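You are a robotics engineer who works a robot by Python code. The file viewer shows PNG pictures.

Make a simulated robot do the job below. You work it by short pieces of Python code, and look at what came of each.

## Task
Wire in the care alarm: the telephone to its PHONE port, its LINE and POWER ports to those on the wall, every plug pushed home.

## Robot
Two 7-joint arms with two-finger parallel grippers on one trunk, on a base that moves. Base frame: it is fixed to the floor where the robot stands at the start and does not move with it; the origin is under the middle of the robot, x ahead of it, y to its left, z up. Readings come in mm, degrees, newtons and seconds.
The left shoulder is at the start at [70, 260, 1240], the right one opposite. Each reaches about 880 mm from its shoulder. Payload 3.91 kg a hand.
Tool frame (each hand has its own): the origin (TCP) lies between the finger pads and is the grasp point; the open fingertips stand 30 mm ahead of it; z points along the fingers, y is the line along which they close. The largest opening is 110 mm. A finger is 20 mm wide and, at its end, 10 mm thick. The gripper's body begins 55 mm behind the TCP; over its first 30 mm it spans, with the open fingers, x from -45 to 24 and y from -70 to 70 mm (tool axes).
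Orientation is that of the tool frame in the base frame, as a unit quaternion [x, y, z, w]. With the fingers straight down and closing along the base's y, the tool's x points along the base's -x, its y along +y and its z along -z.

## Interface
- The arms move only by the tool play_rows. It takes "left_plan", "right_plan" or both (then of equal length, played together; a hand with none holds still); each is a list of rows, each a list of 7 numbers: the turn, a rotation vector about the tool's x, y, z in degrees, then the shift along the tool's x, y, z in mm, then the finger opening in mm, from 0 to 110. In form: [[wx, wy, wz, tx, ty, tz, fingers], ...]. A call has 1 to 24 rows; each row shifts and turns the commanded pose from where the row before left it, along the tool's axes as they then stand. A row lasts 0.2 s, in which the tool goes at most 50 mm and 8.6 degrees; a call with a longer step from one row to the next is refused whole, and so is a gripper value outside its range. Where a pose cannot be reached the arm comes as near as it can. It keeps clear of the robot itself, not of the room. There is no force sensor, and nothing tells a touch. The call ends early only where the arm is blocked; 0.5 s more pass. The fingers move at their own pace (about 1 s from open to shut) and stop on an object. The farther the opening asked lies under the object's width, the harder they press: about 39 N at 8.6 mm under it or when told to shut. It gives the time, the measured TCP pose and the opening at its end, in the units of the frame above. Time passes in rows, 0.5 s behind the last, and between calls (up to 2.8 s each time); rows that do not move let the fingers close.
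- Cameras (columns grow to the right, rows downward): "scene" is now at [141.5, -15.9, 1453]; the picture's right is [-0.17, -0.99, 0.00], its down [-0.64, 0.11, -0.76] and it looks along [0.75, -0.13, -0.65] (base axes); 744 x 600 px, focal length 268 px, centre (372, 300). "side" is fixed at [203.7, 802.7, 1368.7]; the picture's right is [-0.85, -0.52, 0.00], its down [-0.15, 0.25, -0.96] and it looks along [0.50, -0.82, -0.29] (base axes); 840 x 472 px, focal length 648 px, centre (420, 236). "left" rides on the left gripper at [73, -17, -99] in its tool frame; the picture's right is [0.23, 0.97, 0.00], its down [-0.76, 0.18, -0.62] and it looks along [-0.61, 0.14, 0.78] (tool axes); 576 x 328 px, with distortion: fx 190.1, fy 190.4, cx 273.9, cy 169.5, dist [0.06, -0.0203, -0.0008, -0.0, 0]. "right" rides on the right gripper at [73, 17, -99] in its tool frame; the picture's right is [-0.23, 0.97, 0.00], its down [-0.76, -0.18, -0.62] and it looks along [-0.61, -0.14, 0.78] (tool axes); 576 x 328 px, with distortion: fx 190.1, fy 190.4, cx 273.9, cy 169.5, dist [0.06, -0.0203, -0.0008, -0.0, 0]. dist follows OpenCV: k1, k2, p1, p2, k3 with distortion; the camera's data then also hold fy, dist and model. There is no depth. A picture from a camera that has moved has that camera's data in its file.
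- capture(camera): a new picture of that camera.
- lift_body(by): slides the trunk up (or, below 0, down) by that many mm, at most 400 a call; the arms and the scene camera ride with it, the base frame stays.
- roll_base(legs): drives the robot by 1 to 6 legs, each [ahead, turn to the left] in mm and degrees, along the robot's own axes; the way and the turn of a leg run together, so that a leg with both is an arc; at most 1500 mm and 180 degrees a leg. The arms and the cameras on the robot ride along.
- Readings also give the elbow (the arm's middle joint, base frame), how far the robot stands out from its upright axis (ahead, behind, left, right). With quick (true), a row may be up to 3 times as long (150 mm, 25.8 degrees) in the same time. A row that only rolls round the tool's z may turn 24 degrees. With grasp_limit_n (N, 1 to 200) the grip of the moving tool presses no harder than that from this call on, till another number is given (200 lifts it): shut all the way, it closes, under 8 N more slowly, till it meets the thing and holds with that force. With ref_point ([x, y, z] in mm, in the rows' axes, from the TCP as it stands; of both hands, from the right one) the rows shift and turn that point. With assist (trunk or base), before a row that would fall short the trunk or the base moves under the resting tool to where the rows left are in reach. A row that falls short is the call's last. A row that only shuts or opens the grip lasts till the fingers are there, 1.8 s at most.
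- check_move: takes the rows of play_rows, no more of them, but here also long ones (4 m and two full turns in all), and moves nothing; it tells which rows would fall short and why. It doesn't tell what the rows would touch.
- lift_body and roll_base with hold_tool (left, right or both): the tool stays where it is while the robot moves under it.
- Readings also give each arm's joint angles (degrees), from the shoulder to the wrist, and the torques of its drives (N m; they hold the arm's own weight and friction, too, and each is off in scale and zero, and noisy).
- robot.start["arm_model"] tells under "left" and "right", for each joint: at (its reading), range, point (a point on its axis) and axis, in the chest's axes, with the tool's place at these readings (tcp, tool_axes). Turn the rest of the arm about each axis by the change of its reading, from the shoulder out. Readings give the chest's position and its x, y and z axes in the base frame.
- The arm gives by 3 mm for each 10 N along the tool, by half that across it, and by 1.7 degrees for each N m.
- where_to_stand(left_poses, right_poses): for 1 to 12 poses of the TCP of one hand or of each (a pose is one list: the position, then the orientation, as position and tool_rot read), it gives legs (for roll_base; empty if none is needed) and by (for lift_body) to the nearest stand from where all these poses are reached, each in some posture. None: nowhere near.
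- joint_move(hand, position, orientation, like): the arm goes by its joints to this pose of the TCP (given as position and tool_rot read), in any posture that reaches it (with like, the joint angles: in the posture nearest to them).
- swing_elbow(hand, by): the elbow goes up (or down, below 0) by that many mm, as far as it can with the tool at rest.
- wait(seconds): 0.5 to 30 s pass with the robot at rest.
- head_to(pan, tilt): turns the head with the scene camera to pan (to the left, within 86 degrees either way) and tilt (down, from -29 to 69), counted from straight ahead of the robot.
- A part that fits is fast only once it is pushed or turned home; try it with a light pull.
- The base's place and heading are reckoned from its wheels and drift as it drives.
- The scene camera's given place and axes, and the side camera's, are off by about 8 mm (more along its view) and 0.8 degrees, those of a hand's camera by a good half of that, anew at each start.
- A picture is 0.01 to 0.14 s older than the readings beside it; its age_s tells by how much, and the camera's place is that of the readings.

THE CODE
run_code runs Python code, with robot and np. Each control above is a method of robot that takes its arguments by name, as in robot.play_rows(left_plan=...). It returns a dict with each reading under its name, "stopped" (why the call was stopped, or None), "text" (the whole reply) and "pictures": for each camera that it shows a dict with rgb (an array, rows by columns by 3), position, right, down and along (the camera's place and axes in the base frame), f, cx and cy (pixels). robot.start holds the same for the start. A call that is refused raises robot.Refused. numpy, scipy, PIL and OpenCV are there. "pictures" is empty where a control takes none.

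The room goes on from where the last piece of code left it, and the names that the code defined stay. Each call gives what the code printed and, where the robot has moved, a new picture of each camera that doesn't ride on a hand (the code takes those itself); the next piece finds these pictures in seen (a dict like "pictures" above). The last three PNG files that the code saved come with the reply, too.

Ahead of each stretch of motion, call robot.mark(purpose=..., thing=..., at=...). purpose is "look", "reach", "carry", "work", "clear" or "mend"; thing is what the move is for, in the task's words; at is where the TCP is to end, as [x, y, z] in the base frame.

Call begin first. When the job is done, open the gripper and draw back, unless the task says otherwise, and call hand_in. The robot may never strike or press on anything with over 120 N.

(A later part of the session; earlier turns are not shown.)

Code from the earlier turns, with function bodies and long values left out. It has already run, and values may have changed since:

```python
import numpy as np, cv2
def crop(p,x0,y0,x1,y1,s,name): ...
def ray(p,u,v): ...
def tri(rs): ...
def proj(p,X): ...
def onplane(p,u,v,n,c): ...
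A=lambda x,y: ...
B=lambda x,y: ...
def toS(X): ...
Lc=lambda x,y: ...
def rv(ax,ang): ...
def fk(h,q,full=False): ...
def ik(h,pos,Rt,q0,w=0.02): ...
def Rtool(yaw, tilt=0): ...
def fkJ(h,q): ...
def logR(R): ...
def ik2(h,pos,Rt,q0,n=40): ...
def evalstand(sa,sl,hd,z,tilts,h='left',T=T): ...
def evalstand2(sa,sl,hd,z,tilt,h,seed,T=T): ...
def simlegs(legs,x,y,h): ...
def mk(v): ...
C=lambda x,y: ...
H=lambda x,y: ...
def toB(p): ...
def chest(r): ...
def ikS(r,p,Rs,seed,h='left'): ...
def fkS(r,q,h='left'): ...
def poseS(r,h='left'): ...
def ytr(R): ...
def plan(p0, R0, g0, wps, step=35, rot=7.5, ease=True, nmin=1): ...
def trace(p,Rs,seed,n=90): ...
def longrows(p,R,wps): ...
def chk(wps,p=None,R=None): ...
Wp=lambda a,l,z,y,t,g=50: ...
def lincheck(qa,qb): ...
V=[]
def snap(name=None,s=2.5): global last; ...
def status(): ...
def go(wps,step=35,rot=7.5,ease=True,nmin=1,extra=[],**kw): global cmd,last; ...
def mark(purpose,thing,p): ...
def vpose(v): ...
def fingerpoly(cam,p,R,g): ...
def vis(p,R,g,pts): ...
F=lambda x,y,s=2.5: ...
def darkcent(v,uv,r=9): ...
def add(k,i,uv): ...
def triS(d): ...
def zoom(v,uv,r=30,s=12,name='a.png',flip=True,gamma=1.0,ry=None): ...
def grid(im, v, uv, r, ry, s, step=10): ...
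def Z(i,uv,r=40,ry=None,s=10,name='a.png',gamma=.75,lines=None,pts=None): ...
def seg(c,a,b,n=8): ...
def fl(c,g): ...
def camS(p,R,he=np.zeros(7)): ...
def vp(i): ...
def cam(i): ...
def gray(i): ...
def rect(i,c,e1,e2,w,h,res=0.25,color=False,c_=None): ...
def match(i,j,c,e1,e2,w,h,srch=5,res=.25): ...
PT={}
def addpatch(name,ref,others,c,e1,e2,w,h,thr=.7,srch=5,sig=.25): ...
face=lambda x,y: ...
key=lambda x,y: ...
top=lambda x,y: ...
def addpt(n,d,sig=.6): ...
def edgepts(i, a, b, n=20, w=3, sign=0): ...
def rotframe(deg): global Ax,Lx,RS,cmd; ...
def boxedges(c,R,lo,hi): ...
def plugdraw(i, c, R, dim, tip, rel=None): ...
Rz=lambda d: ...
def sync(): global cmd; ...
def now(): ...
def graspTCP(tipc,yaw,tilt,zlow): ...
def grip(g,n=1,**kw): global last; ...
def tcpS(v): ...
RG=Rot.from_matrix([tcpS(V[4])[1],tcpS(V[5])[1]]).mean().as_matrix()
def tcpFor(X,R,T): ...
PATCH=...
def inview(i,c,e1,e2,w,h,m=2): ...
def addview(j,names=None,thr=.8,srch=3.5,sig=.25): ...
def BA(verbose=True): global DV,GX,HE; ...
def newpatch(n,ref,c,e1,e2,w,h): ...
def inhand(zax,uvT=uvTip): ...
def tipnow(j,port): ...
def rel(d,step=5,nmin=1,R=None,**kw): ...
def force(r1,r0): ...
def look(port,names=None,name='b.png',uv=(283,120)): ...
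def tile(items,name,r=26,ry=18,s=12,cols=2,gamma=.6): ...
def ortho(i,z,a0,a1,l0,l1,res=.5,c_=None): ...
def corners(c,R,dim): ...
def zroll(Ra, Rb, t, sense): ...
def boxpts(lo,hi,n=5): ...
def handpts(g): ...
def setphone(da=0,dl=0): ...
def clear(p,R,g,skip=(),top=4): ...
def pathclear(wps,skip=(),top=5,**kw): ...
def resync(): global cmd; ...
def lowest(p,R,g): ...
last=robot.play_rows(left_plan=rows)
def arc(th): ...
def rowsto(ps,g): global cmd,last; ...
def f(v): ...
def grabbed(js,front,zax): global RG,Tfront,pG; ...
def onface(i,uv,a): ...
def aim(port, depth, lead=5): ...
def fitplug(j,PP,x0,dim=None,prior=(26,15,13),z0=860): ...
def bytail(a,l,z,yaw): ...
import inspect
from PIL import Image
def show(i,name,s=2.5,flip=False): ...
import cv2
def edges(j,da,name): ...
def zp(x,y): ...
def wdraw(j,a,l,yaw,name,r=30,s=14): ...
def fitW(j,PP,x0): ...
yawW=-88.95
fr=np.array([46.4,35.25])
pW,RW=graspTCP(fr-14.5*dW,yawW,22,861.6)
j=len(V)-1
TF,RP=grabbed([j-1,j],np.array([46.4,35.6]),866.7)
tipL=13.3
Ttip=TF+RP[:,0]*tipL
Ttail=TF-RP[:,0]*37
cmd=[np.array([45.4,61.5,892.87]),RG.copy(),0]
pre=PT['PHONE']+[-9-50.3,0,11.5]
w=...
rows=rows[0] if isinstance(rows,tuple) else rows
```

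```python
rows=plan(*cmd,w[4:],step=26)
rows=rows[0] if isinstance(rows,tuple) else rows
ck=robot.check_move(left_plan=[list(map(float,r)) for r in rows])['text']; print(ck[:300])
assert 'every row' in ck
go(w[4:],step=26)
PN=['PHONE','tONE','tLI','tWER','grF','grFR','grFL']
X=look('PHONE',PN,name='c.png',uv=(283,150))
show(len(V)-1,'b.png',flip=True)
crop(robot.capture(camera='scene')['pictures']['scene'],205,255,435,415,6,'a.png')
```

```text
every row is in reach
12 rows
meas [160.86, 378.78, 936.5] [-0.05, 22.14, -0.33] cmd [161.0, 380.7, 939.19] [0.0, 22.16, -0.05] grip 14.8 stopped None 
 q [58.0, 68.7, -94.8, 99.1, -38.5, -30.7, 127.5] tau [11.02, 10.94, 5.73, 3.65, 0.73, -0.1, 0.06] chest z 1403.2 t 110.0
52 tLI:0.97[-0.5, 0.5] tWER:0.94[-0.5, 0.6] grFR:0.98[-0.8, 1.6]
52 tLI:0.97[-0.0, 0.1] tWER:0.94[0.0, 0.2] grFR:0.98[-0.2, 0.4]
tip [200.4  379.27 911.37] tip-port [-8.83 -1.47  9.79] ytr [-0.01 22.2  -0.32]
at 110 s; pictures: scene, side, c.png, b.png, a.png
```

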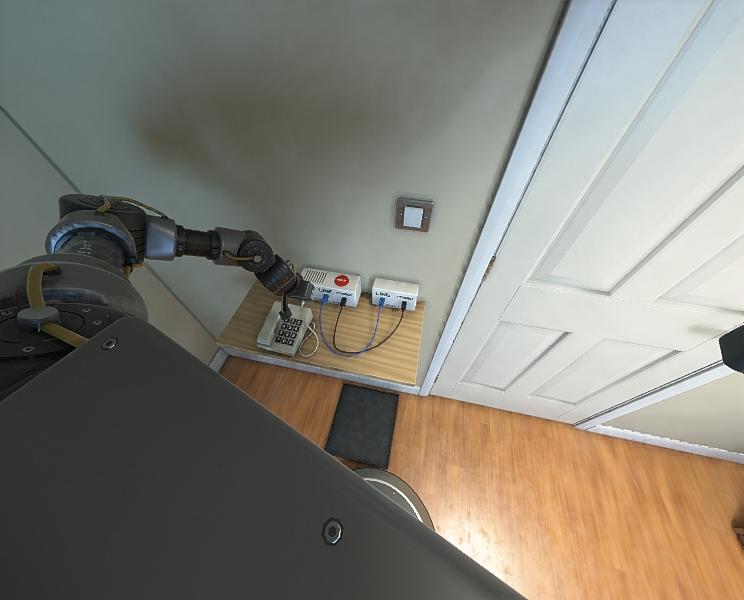

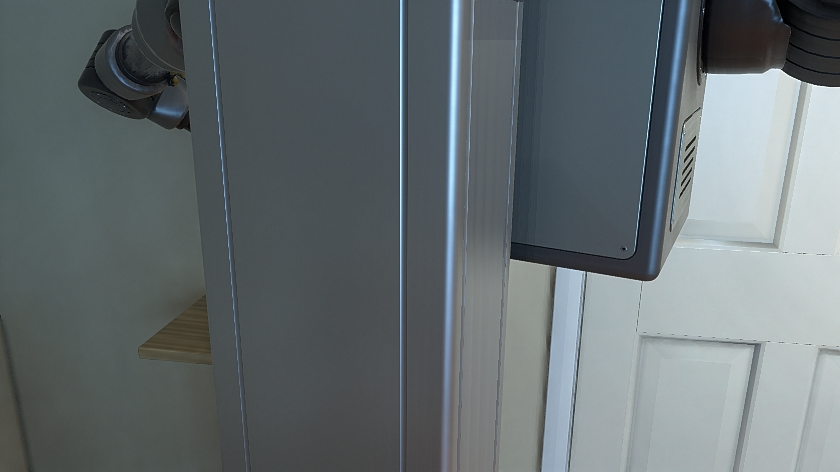

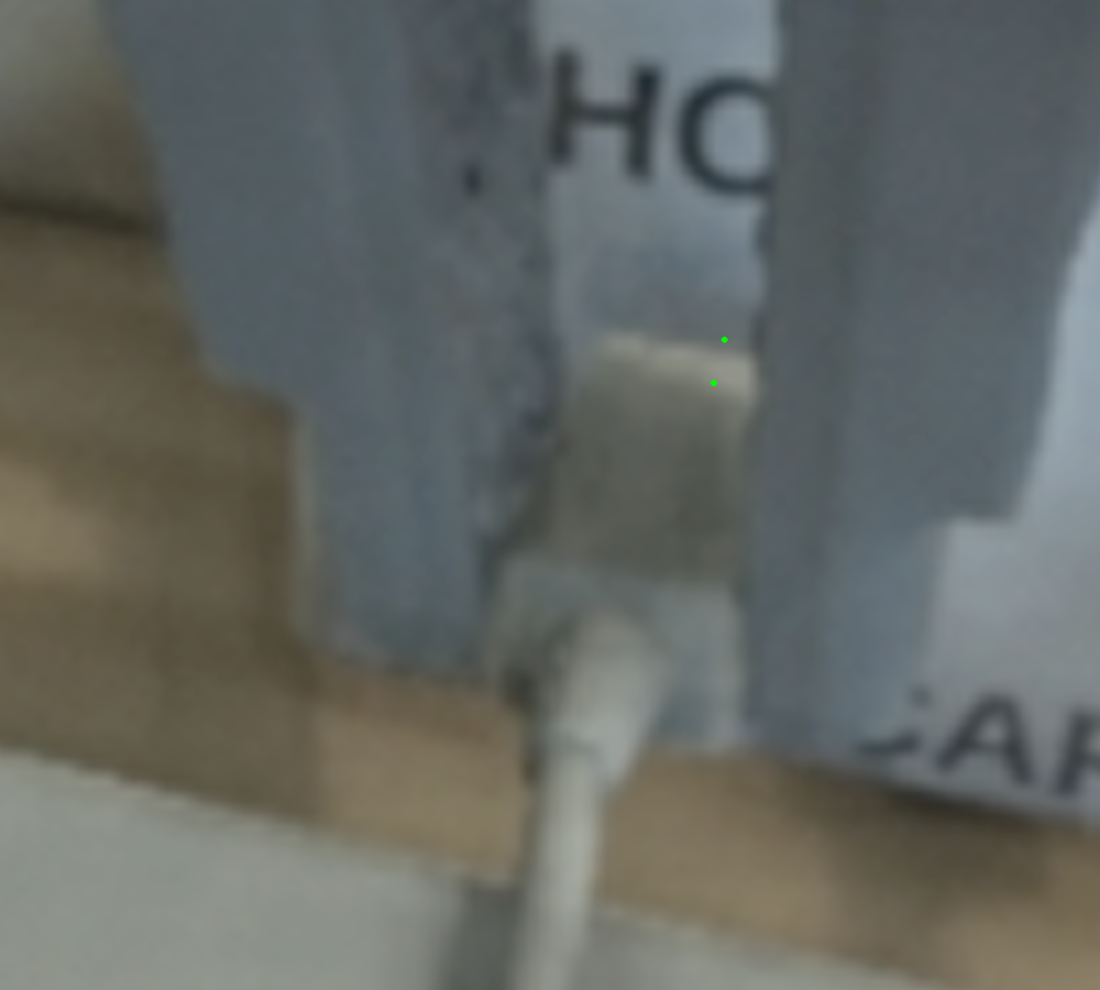

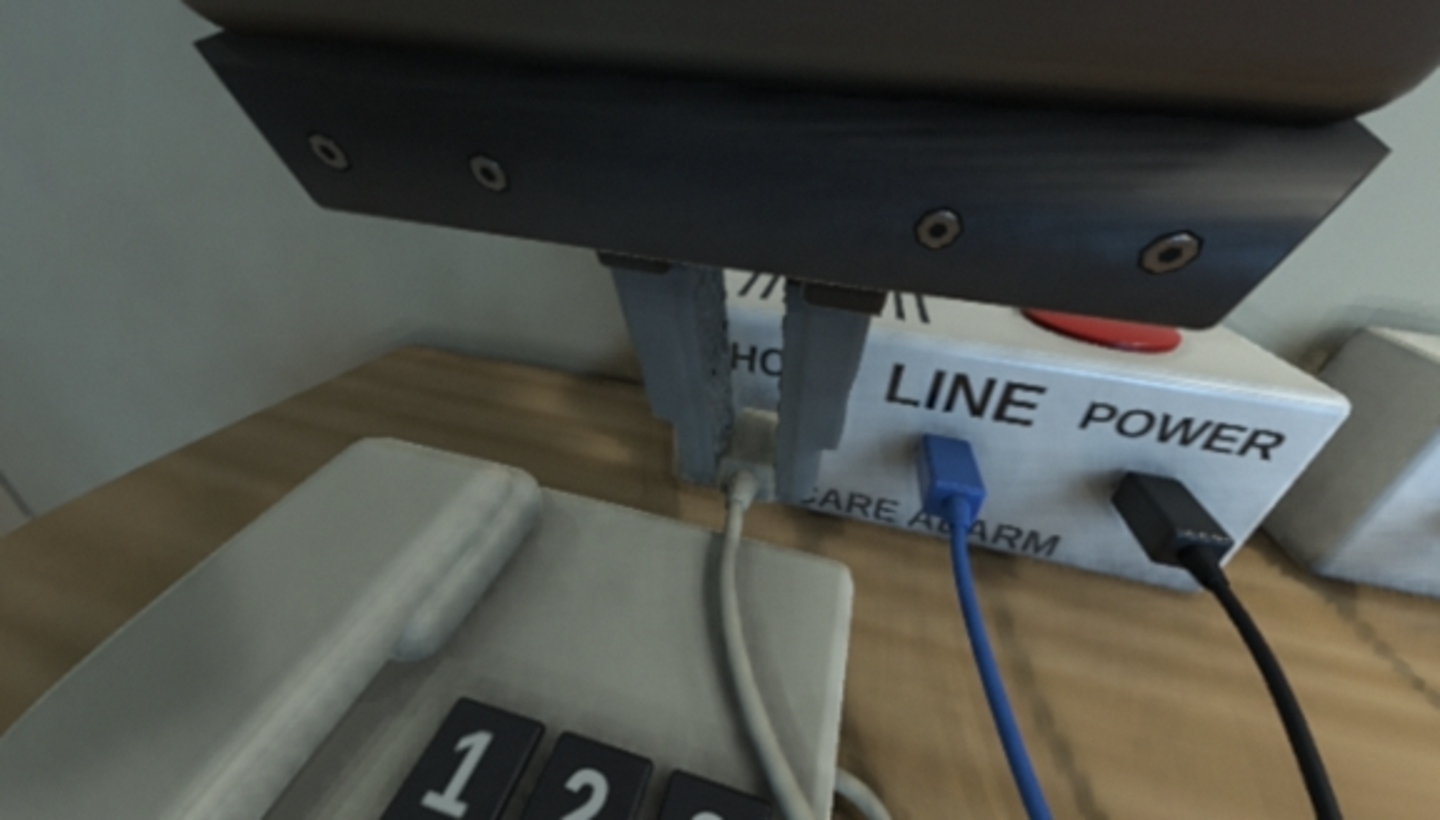

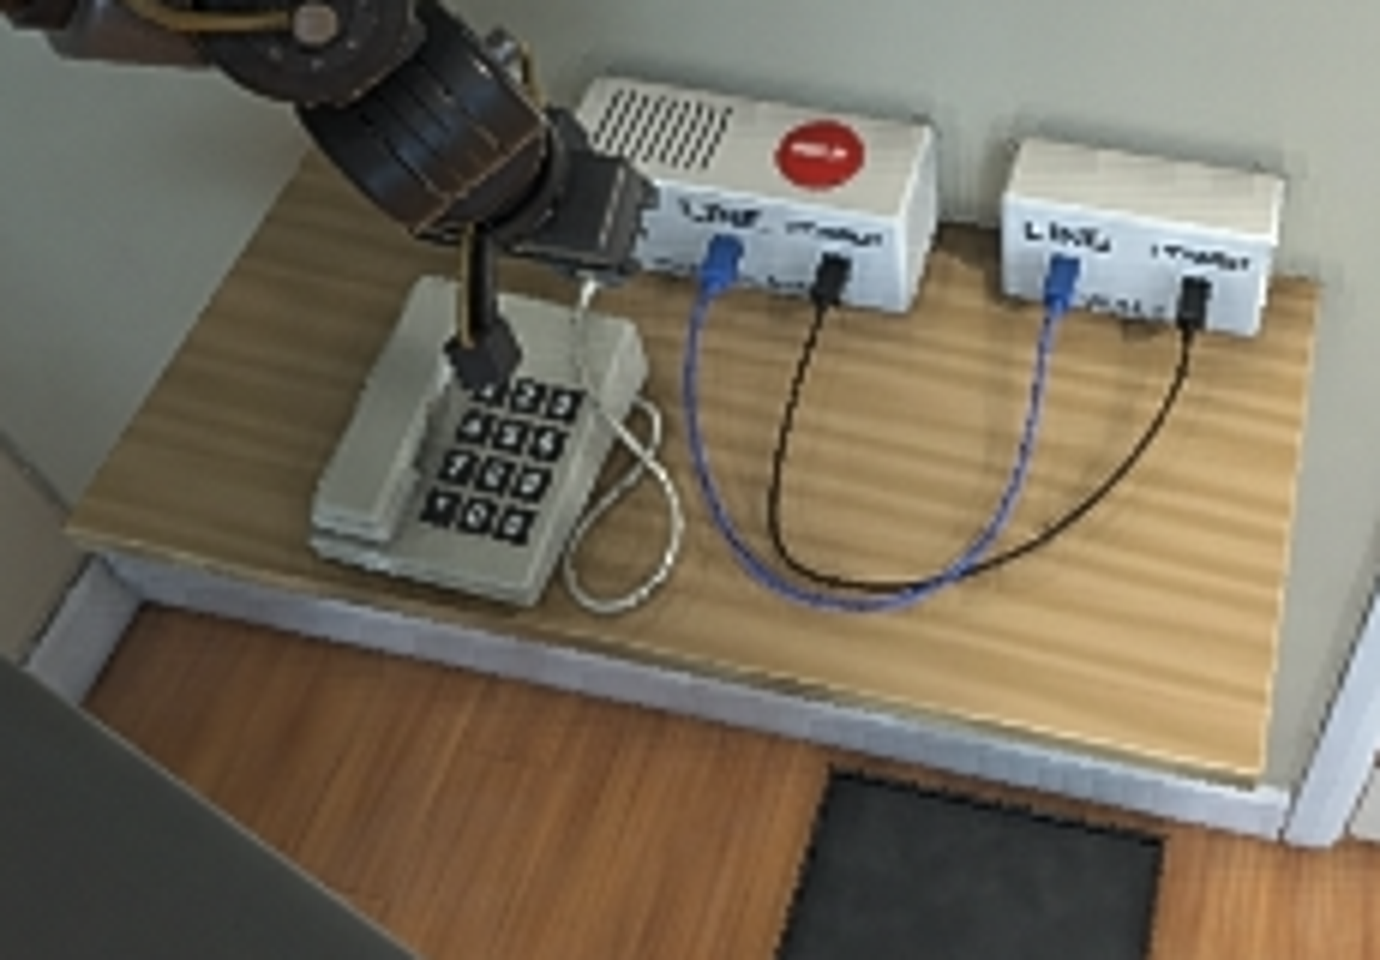

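```python
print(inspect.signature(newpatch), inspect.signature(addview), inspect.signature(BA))
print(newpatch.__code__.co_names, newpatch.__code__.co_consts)
print({k:(type(v), (len(v) if hasattr(v,'__len__') else '')) for k,v in list(PATCH.items())[:3]})
Z(52,(283,150),r=32,s=16,name='b.png',gamma=0.7)
def faceimg(i,l0=410,l1=300,z0=940,z1=860,res=0.1,a=209.3):
    ls=np.arange(l0,l1,-res); zs_=np.arange(z0,z1,-res)
    Lg,Zg=np.meshgrid(ls,zs_)
    P=np.stack([np.full(Lg.size,a),Lg.ravel(),Zg.ravel()],1)
    c=cam(i); d=P-c['position']; x=d@c['right']/(d@c['along']); y=d@c['down']/(d@c['along'])
    k1,k2,p1,p2,k3=c['dist']; r2=x*x+y*y; q=1+k1*r2+k2*r2*r2+k3*r2**3
    u=c['f']*(x*q+2*p1*x*y+p2*(r2+2*x*x))+c['cx']; v=c['fy']*(y*q+p1*(r2+2*y*y)+2*p2*x*y)+c['cy']
    return cv2.remap(V[i]['rgb'],u.reshape(Lg.shape).astype('f4'),v.reshape(Lg.shape).astype('f4'),cv2.INTER_CUBIC)
ims=[]
for i in (2,52):
    im=faceimg(i,res=0.125).astype(float); im=(255*(im/255)**0.7).astype('u1').copy()
    for l in (380.7,318.9): cv2.line(im,(int((410-l)*8),0),(int((410-l)*8),640),(255,0,0),1)
    for z in (901.7,920.5): cv2.line(im,(0,int((940-z)*8)),(880,int((940-z)*8)),(255,0,0),1)
    ims.append(im[:480])
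Image.fromarray(np.vstack(ims)).save('a.png')
```

```text
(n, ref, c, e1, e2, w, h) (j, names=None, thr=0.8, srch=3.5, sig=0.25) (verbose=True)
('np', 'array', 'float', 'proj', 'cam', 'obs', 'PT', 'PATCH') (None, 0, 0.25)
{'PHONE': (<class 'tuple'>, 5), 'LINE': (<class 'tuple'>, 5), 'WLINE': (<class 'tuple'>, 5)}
at 110 s; pictures: b.png, a.png
```

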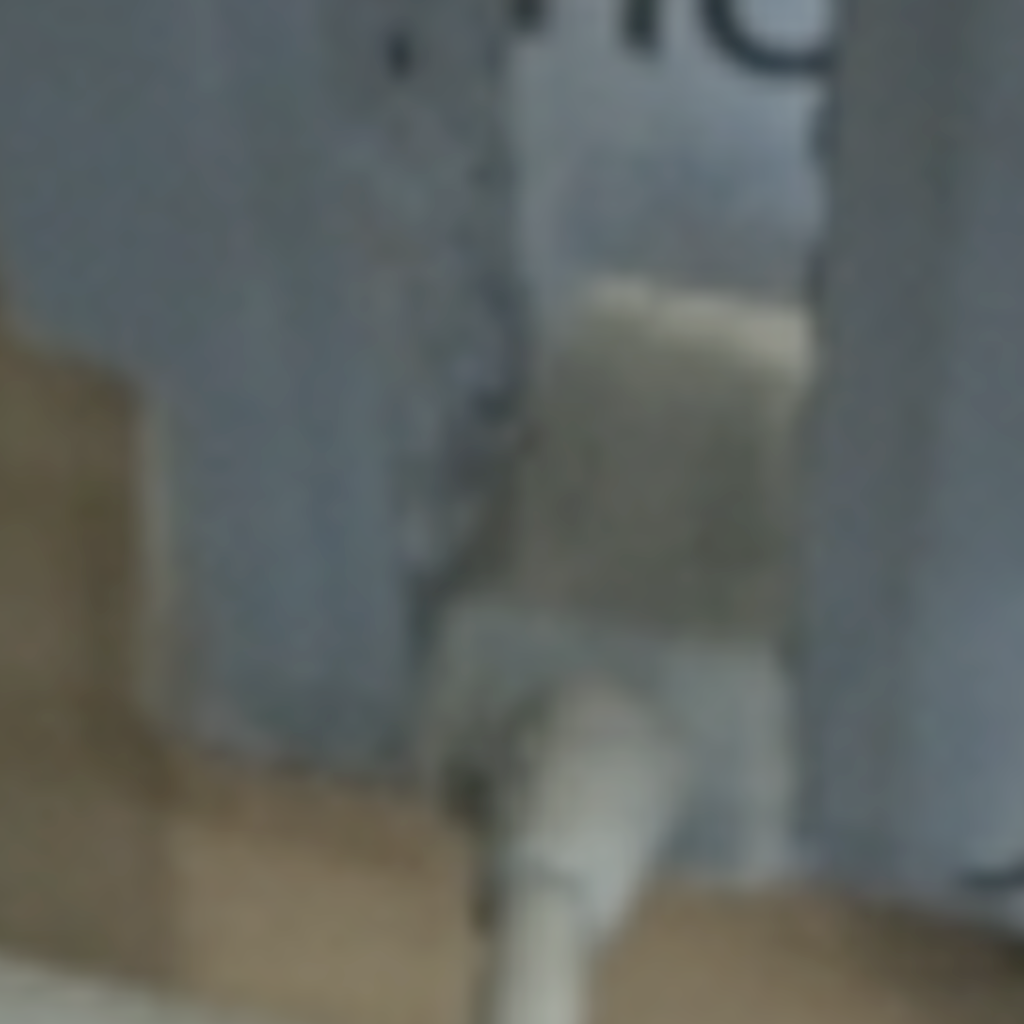

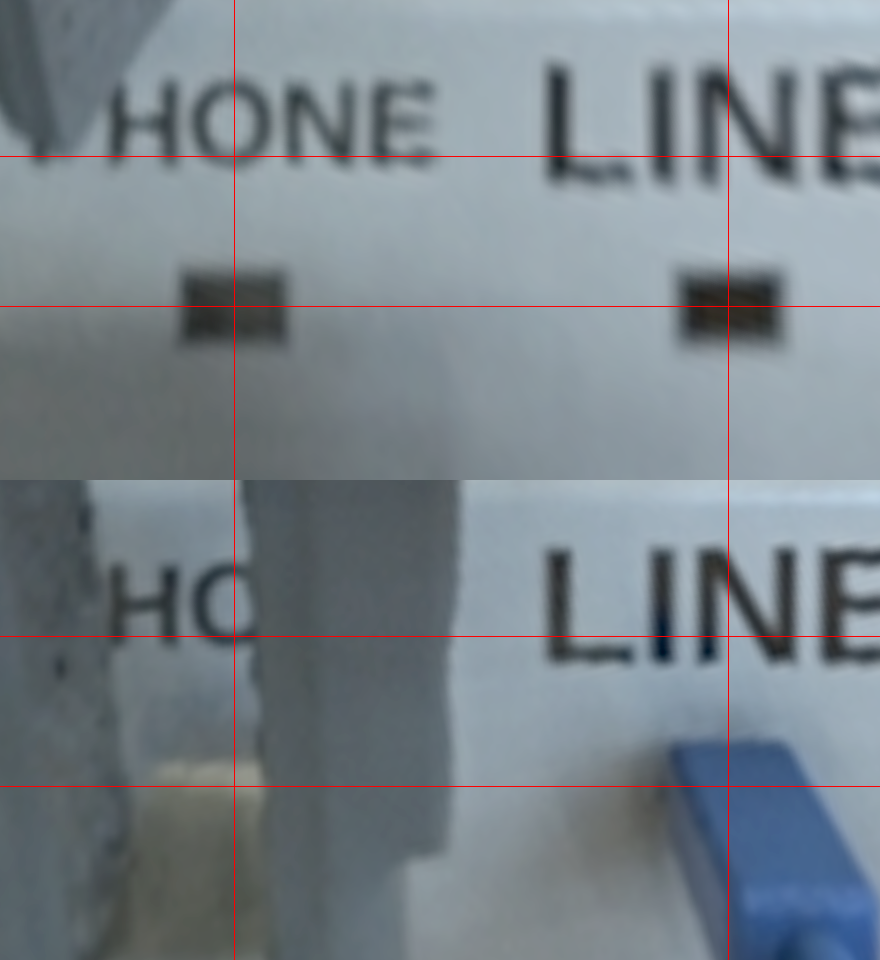

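```python
print(PATCH['tLI'],PATCH['PHONE'])
half = PATCH['PHONE'][3]<14
newpatch('tHO',52,[209.3,388,924.4],PATCH['tLI'][1],PATCH['tLI'][2],*( (7,7) if half else (14,14)))
newpatch('tCARE',52,[209.3,331,870.6],PATCH['tLI'][1],PATCH['tLI'][2],*( (12,6) if half else (24,12)))
PN=['tHO','tLI','tWER','grFR','tCARE']
pn,Rn=aim('PHONE',-3)
print(pn,ytr(Rn),cmd[0])
mark('work',"telephone's plug into the alarm PHONE port",pn+[16.3,0,0])
go([(pn+[-1.5,0,3],Rn,0),(pn,Rn,0)],step=4,ease=False)
X=look('PHONE',PN,name='c.png',uv=(283,150))
r8=last
```

```text
(1, array([-0., -1., -0.]), array([-0., -0., -1.]), 14, 10) (1, array([-0., -1., -0.]), array([-0., -0., -1.]), 10, 7.5)
[166.85 382.05 929.43] [ 0.01 22.13  0.22] [161.   380.7  939.19]
3 rows
meas [169.6, 379.9, 931.6] [0.02, 22.04, 0.01] cmd [166.85, 382.05, 929.43] [0.01, 22.13, 0.22] grip 14.8 stopped None 
 q [57.6, 67.5, -94.7, 96.8, -38.2, -30.1, 126.6] tau [9.84, 10.37, 4.34, 2.48, 0.78, -0.05, -0.04] chest z 1403.2 t 111.1
53 tLI:0.96[-0.4, -1.0] tWER:0.93[-1.0, -0.9] tCARE:0.97[-0.3, -1.6]
53 tLI:0.97[0.0, 0.1] tWER:0.93[-0.1, 0.1] tCARE:0.97[-0.0, -0.1]
tip [207.57 379.66 904.71] tip-port [-1.71 -1.11  2.96] ytr [ 0.   22.1   0.08]
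at 111 s; pictures: scene, side, c.png
```

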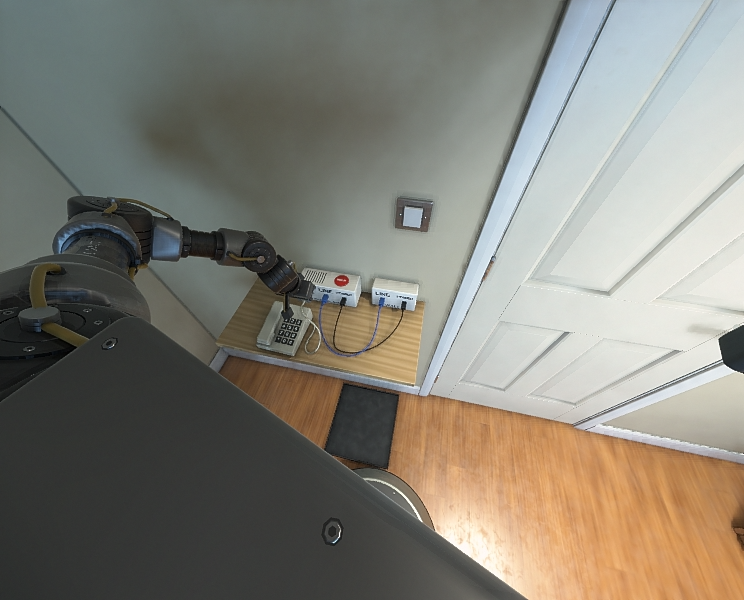

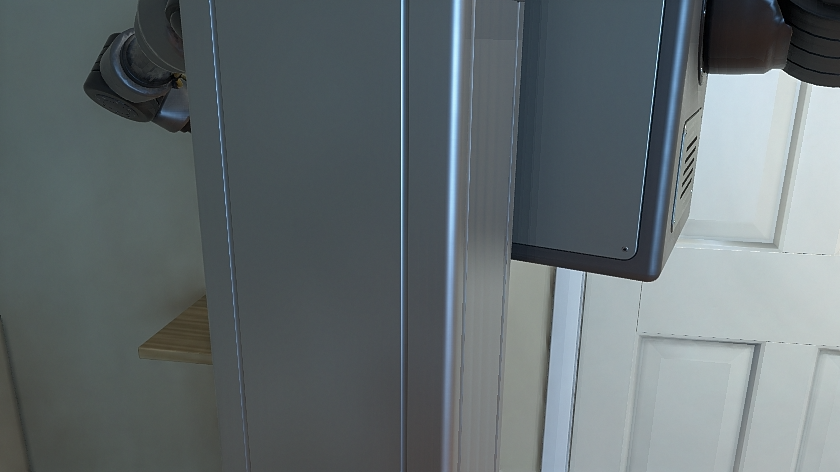

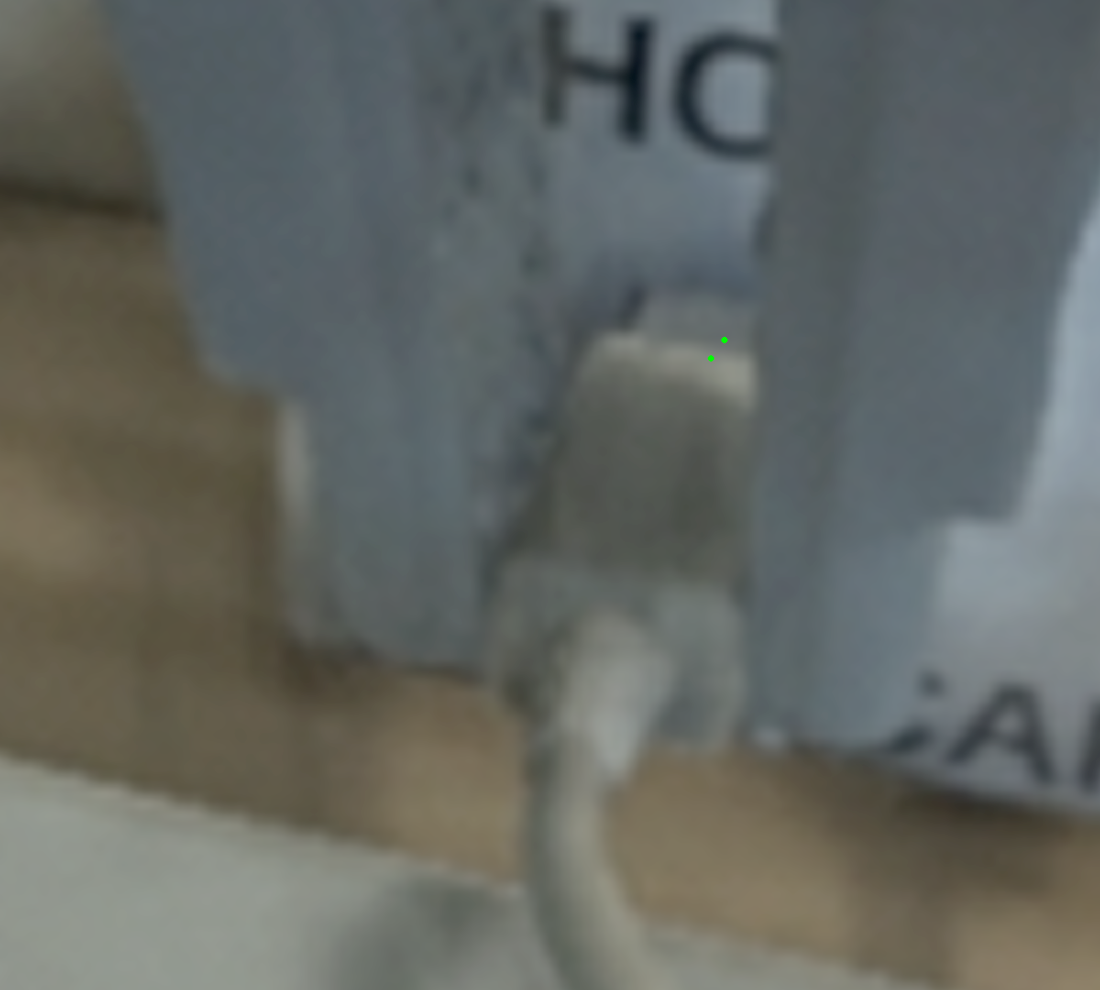

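```python
X=look('PHONE',PN,name='c.png',uv=(283,150))
j=len(V)-1
show(j,'b.png',flip=True)
for i in (52,53,j): print(i,np.round(V[i]['tcp'],1), np.round(vp(i)[0],2))
crop(robot.capture(camera='scene')['pictures']['scene'],255,275,355,365,12,'a.png')
print(aim('PHONE',-2)[0],cmd[0])
```

```text
54 tLI:0.96[-0.4, -0.7] tWER:0.93[-0.9, -0.8] tCARE:0.96[-0.4, -1.2]
54 tLI:0.97[0.0, 0.1] tWER:0.93[-0.1, 0.1] tCARE:0.97[-0.0, -0.1]
tip [207.64 379.55 904.84] tip-port [-1.68 -1.23  2.98] ytr [ 0.   22.12  0.09]
52 [962.8 -67.7 936.5] [161.4  379.51 937.56]
53 [966.9 -75.5 931.6] [168.49 379.64 930.86]
54 [966.9 -75.5 931.6] [168.43 379.51 930.94]
[166.5  383.34 926.42] [166.85 382.05 929.43]
at 111 s; pictures: c.png, b.png, a.png
```

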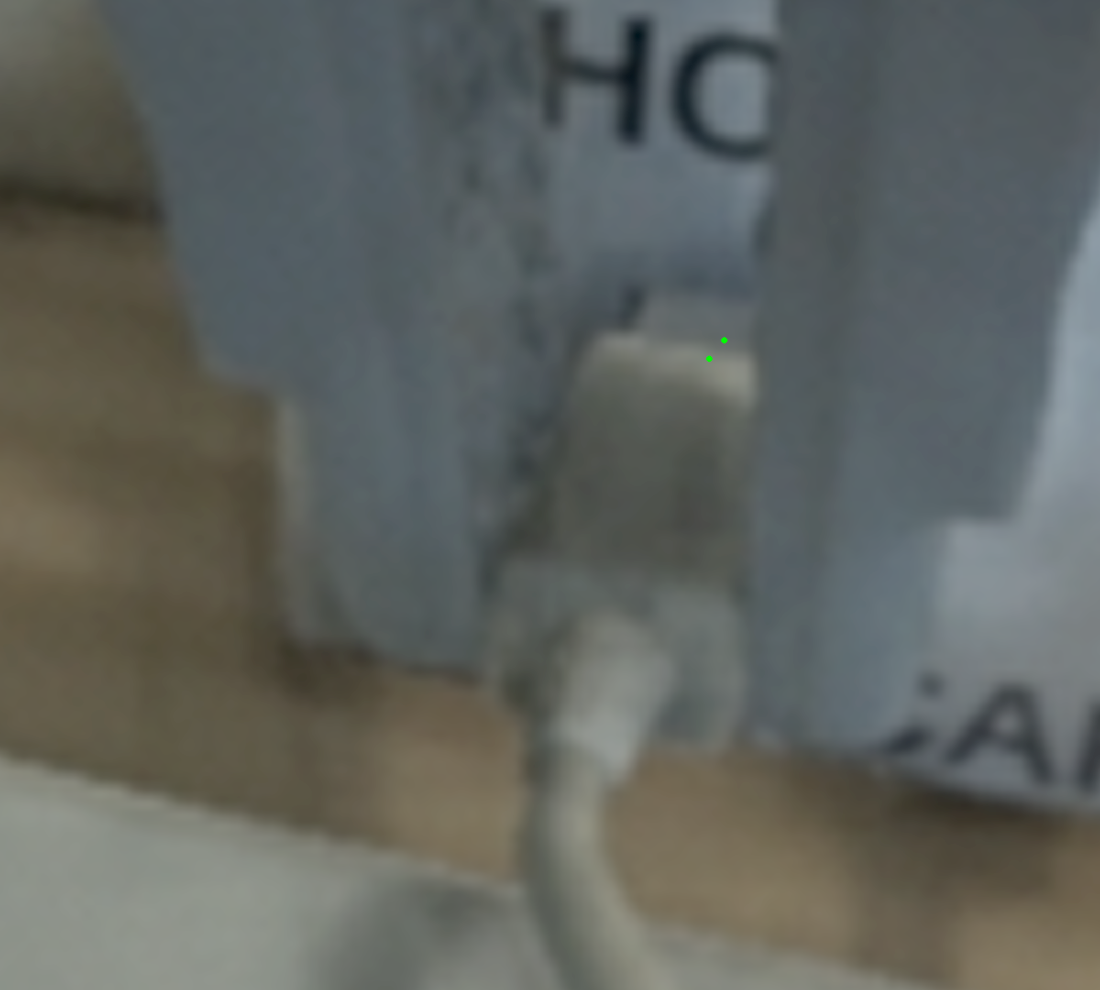

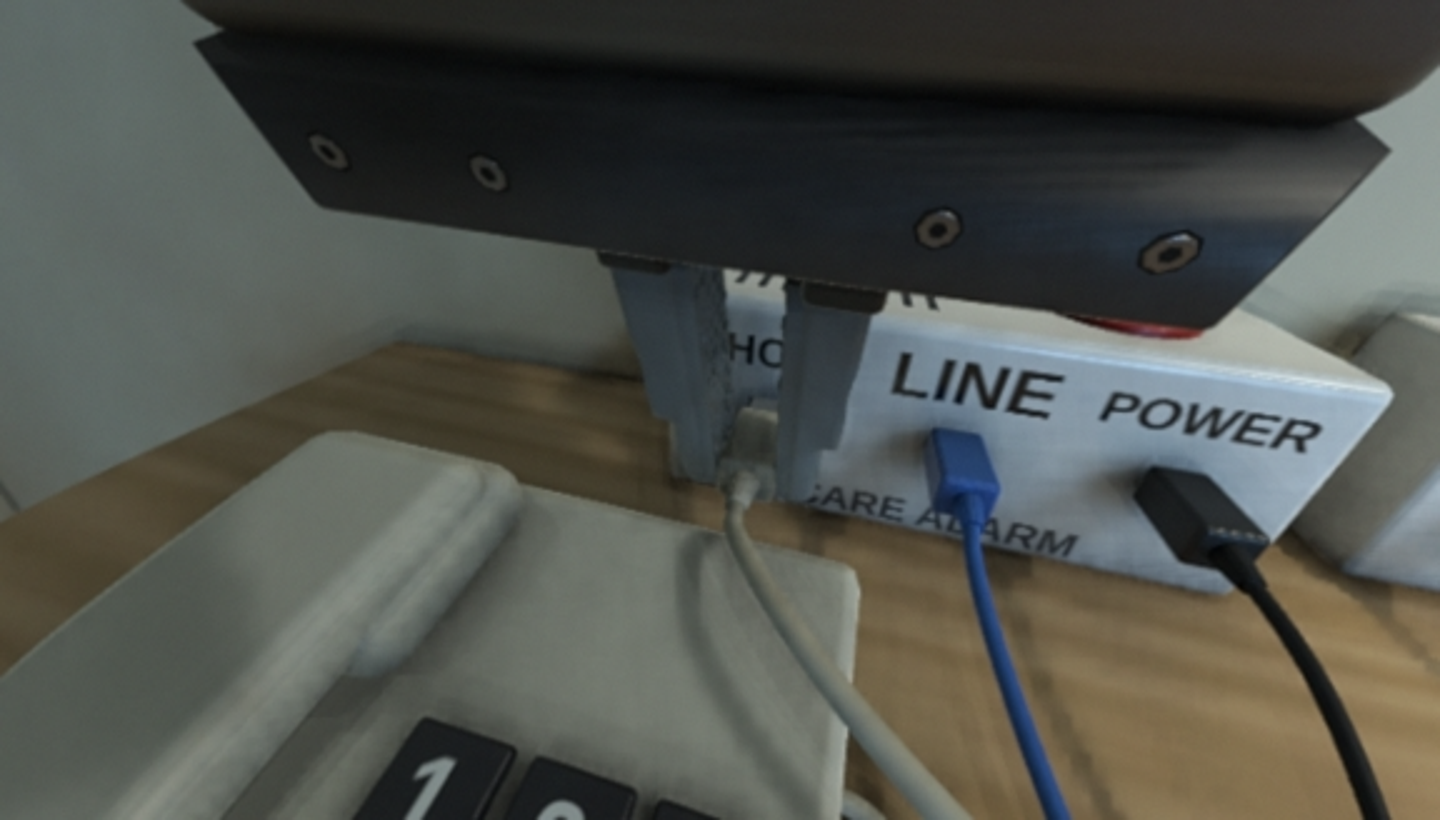

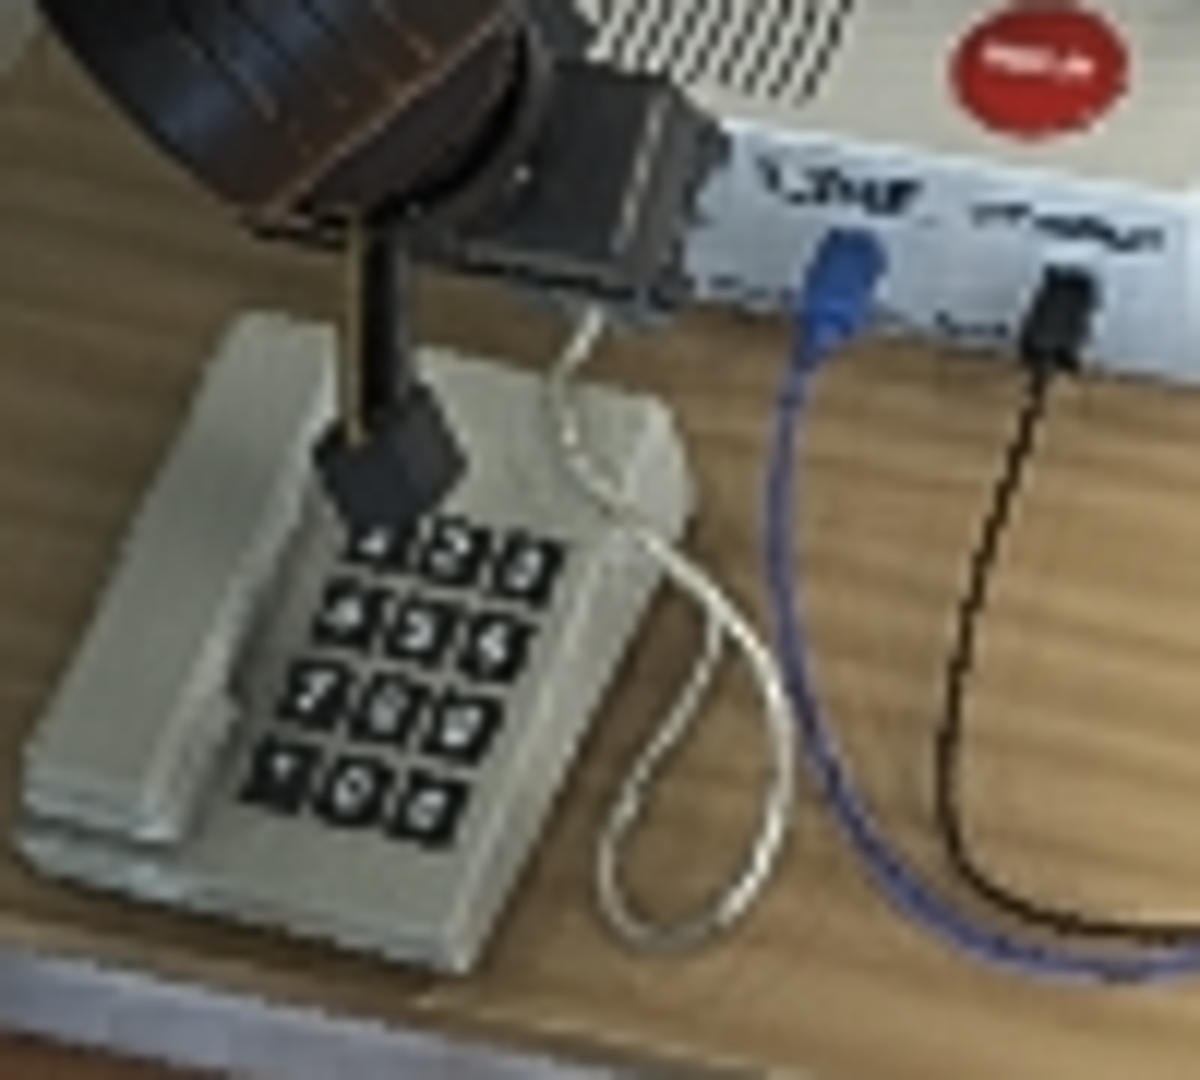

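```python
pn,Rn=aim('PHONE',-2)
go([(pn,Rn,0)],step=2,ease=False)
X=look('PHONE',PN,name='c.png',uv=(283,150))
X=look('PHONE',PN,name='c.png',uv=(283,150))
print(force(last,r8))
```

```text
2 rows
meas [168.37, 380.89, 927.1] [0.03, 22.13, 0.07] cmd [166.5, 383.34, 926.42] [0.01, 22.17, 0.08] grip 14.8 stopped None 
 q [57.2, 67.4, -94.8, 96.4, -37.5, -30.1, 126.2] tau [10.0, 11.04, 4.71, 3.55, 0.59, -0.07, -0.01] chest z 1403.2 t 112.3
55 tHO:0.97[-0.1, 0.2] tLI:0.96[-0.1, 0.4] tWER:0.93[0.2, 0.4] tCARE:0.95[-0.3, 0.9]
55 tHO:0.98[-0.0, 0.0] tLI:0.97[-0.1, 0.1] tWER:0.93[0.0, 0.2] tCARE:0.96[0.1, -0.0]
tip [207.08 381.19 901.26] tip-port [-2.23  0.4  -0.57] ytr [-0.04 22.12  0.12]
56 tLI:0.97[-0.2, 0.3] tWER:0.93[0.0, 0.3] tCARE:0.95[0.0, 0.2]
56 tHO:0.98[-0.0, 0.0] tLI:0.97[-0.1, 0.2] tWER:0.93[0.0, 0.2] tCARE:0.95[0.1, -0.1]
tip [206.95 381.19 901.27] tip-port [-2.36  0.38 -0.54] ytr [-0.05 22.13  0.12]
[-3.35  0.21  4.94]
at 112 s; pictures: scene, side, c.png
```

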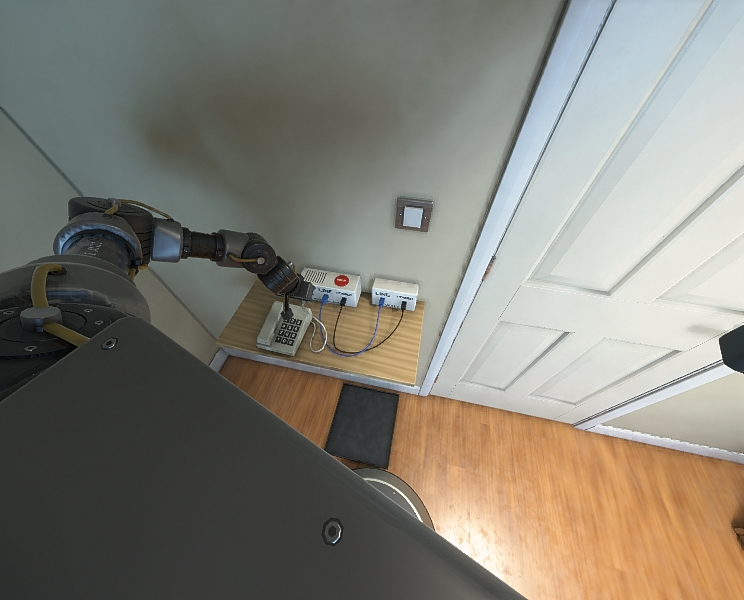

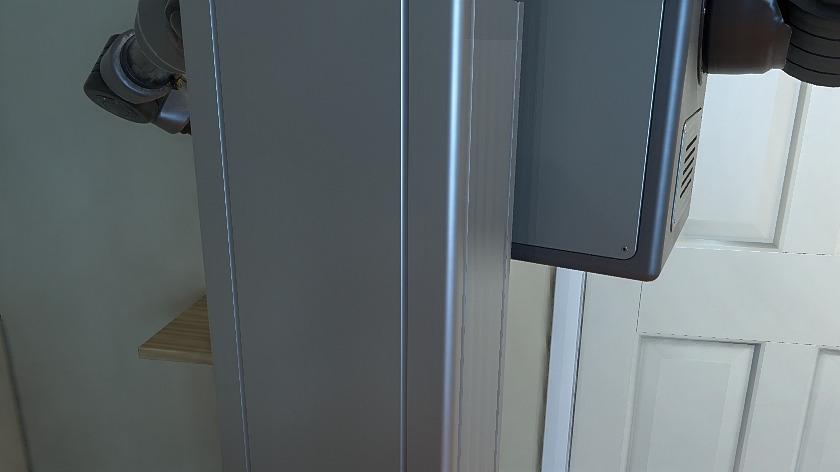

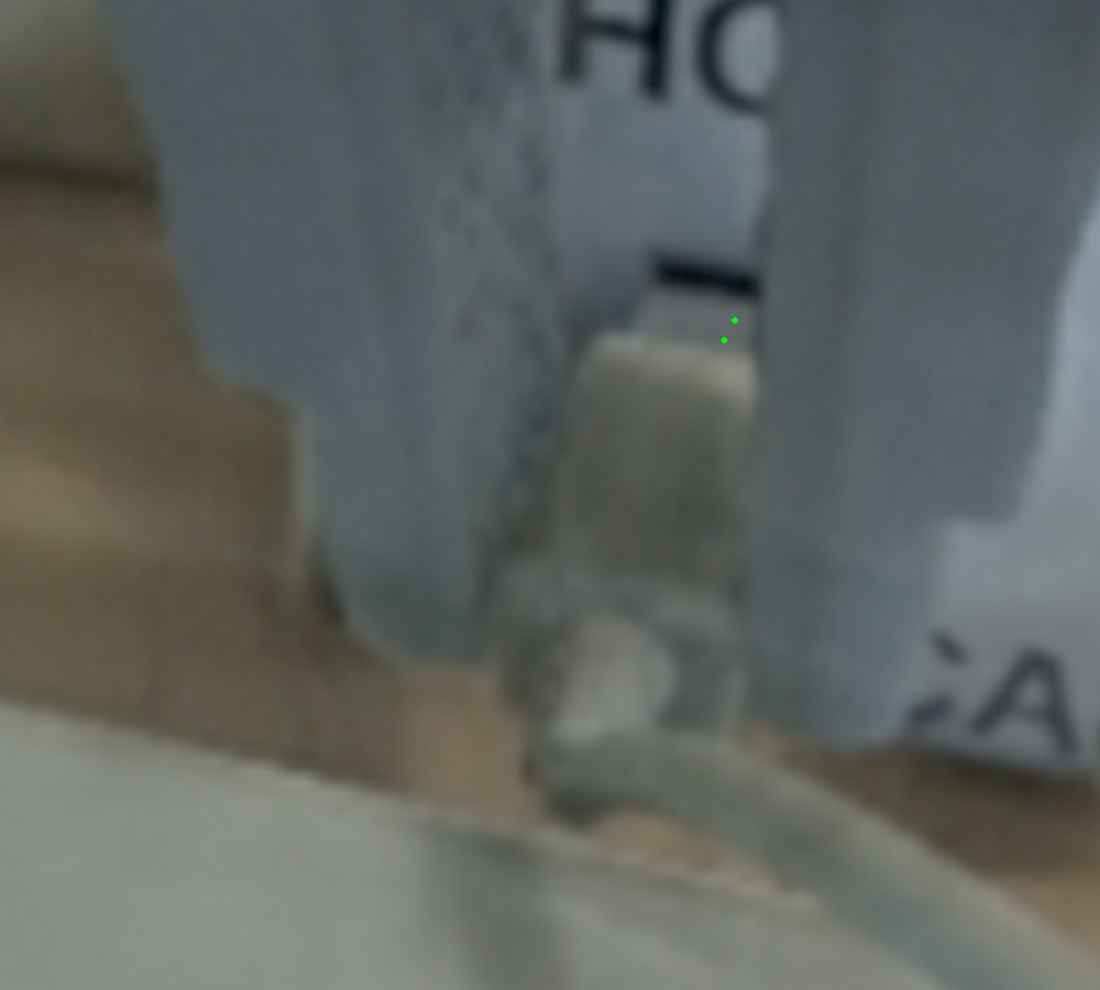

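```python
r8=last
c0=cmd[0].copy()
go([(c0+[2.2,-0.2,0.35],cmd[1],0),(c0+[7.2,-0.2,0.35],cmd[1],0)],step=2.6,ease=False)
X=look('PHONE',PN,name='c.png',uv=(283,150))
print(force(last,r8))
```

```text
3 rows
meas [172.33, 381.77, 927.8] [-0.08, 22.1, 0.35] cmd [173.7, 383.14, 926.77] [0.01, 22.17, 0.08] grip 14.8 stopped None 
 q [57.4, 66.9, -94.6, 95.3, -37.7, -29.5, 125.8] tau [12.82, 10.25, 5.84, 2.25, 0.96, -0.22, 0.16] chest z 1404.3 t 113.3
57 tLI:0.97[-0.5, 0.2] tWER:0.93[-0.5, 0.4] tCARE:0.98[-0.5, -0.1]
57 tLI:0.97[-0.1, 0.1] tWER:0.93[0.0, 0.2] tCARE:0.98[0.0, -0.1]
tip [211.66 381.38 901.36] tip-port [ 2.34  0.55 -0.44] ytr [-0.06 22.12  0.28]
[2.51 0.02 0.15]
at 113 s; pictures: scene, side, c.png
```

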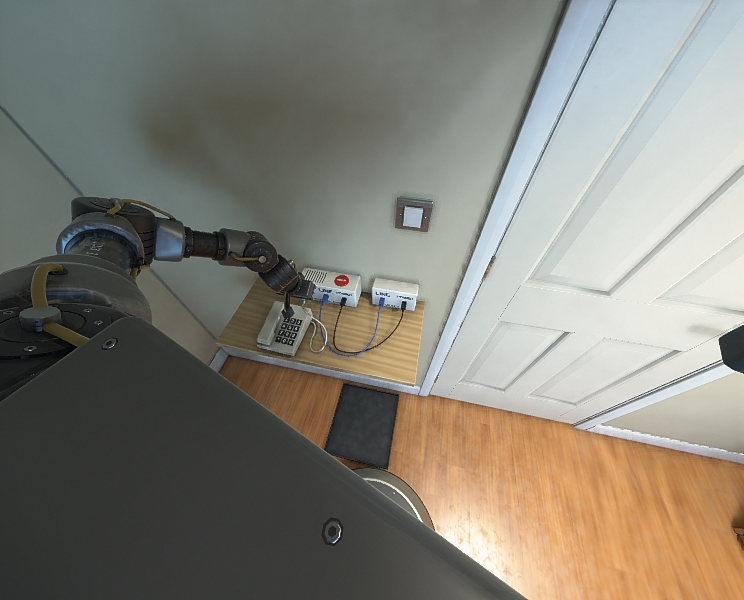

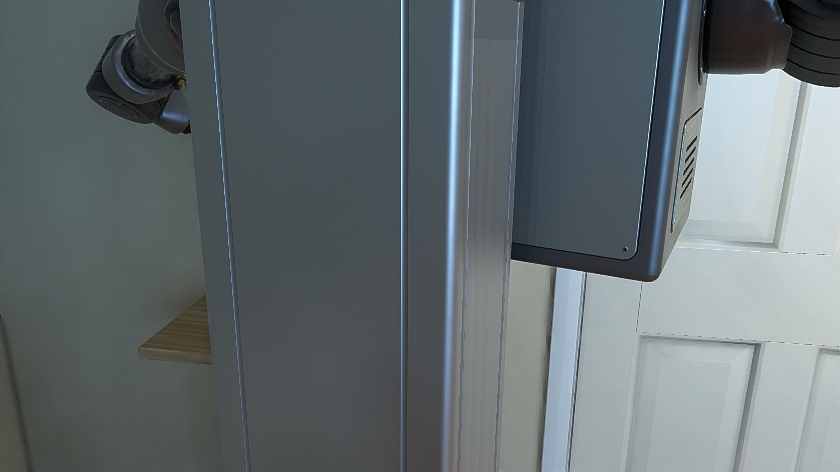

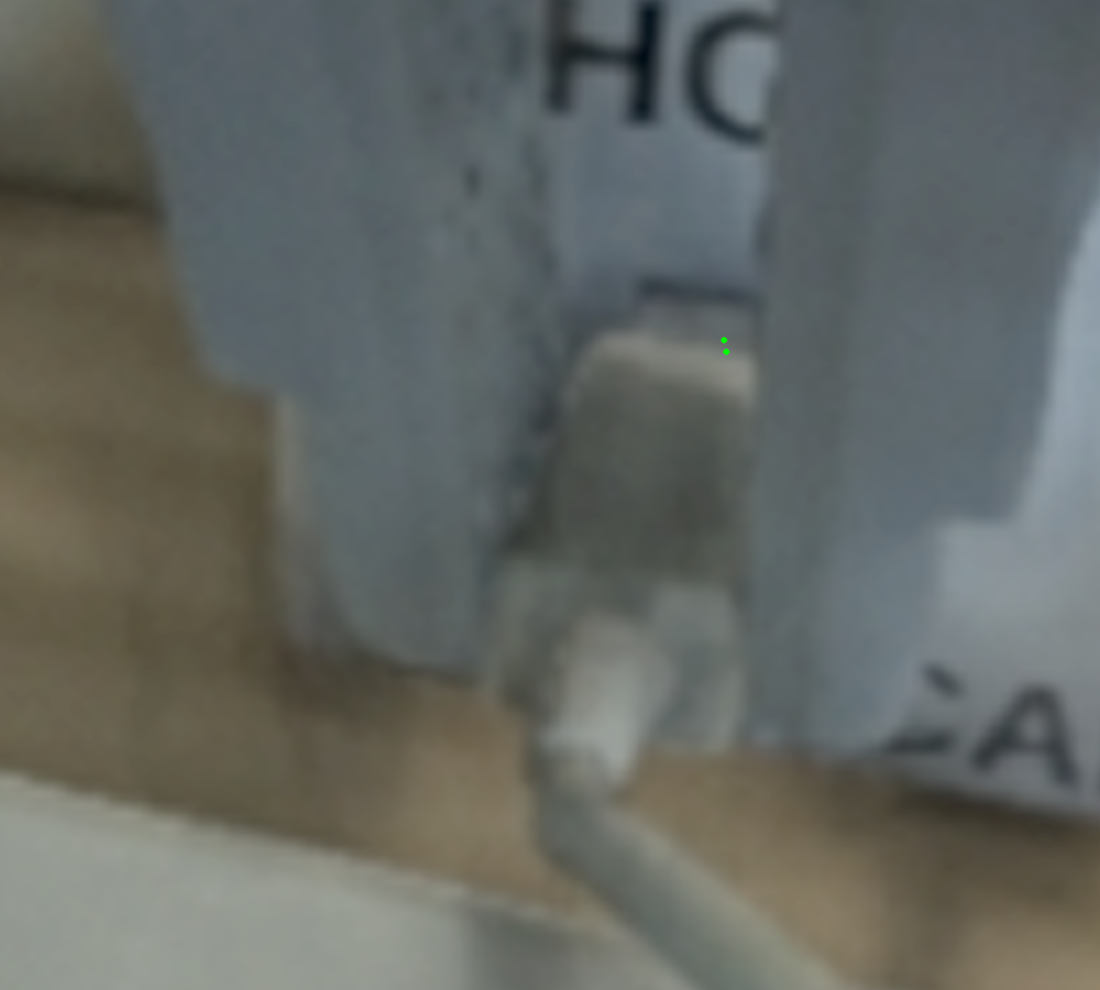

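```python
rel([18,0,0],step=3)
X=look('PHONE',PN,name='c.png',uv=(283,150))
print(force(last,r8))
show(len(V)-1,'b.png',flip=True)
```

```text
6 rows
meas [182.08, 381.02, 927.8] [-0.39, 21.22, 0.23] cmd [191.7, 383.14, 926.77] [0.01, 22.17, 0.08] grip 14.8 stopped None 
 q [58.2, 65.4, -93.9, 91.8, -39.6, -27.0, 125.1] tau [20.4, 10.37, 11.67, -1.78, 4.08, -1.99, 0.1] chest z 1405.0 t 114.8
58 tLI:0.96[0.3, 1.2] tWER:0.92[0.8, 1.3] tCARE:0.97[0.7, 1.9]
58 tLI:0.96[-0.1, 0.2] tWER:0.93[0.1, 0.2] tCARE:0.97[0.0, 0.0]
tip [222.11 381.11 900.99] tip-port [12.83  0.28 -0.73] ytr [-0.25 21.24  0.22]
[17.77  0.25  0.56]
at 115 s; pictures: scene, side, c.png, b.png
```

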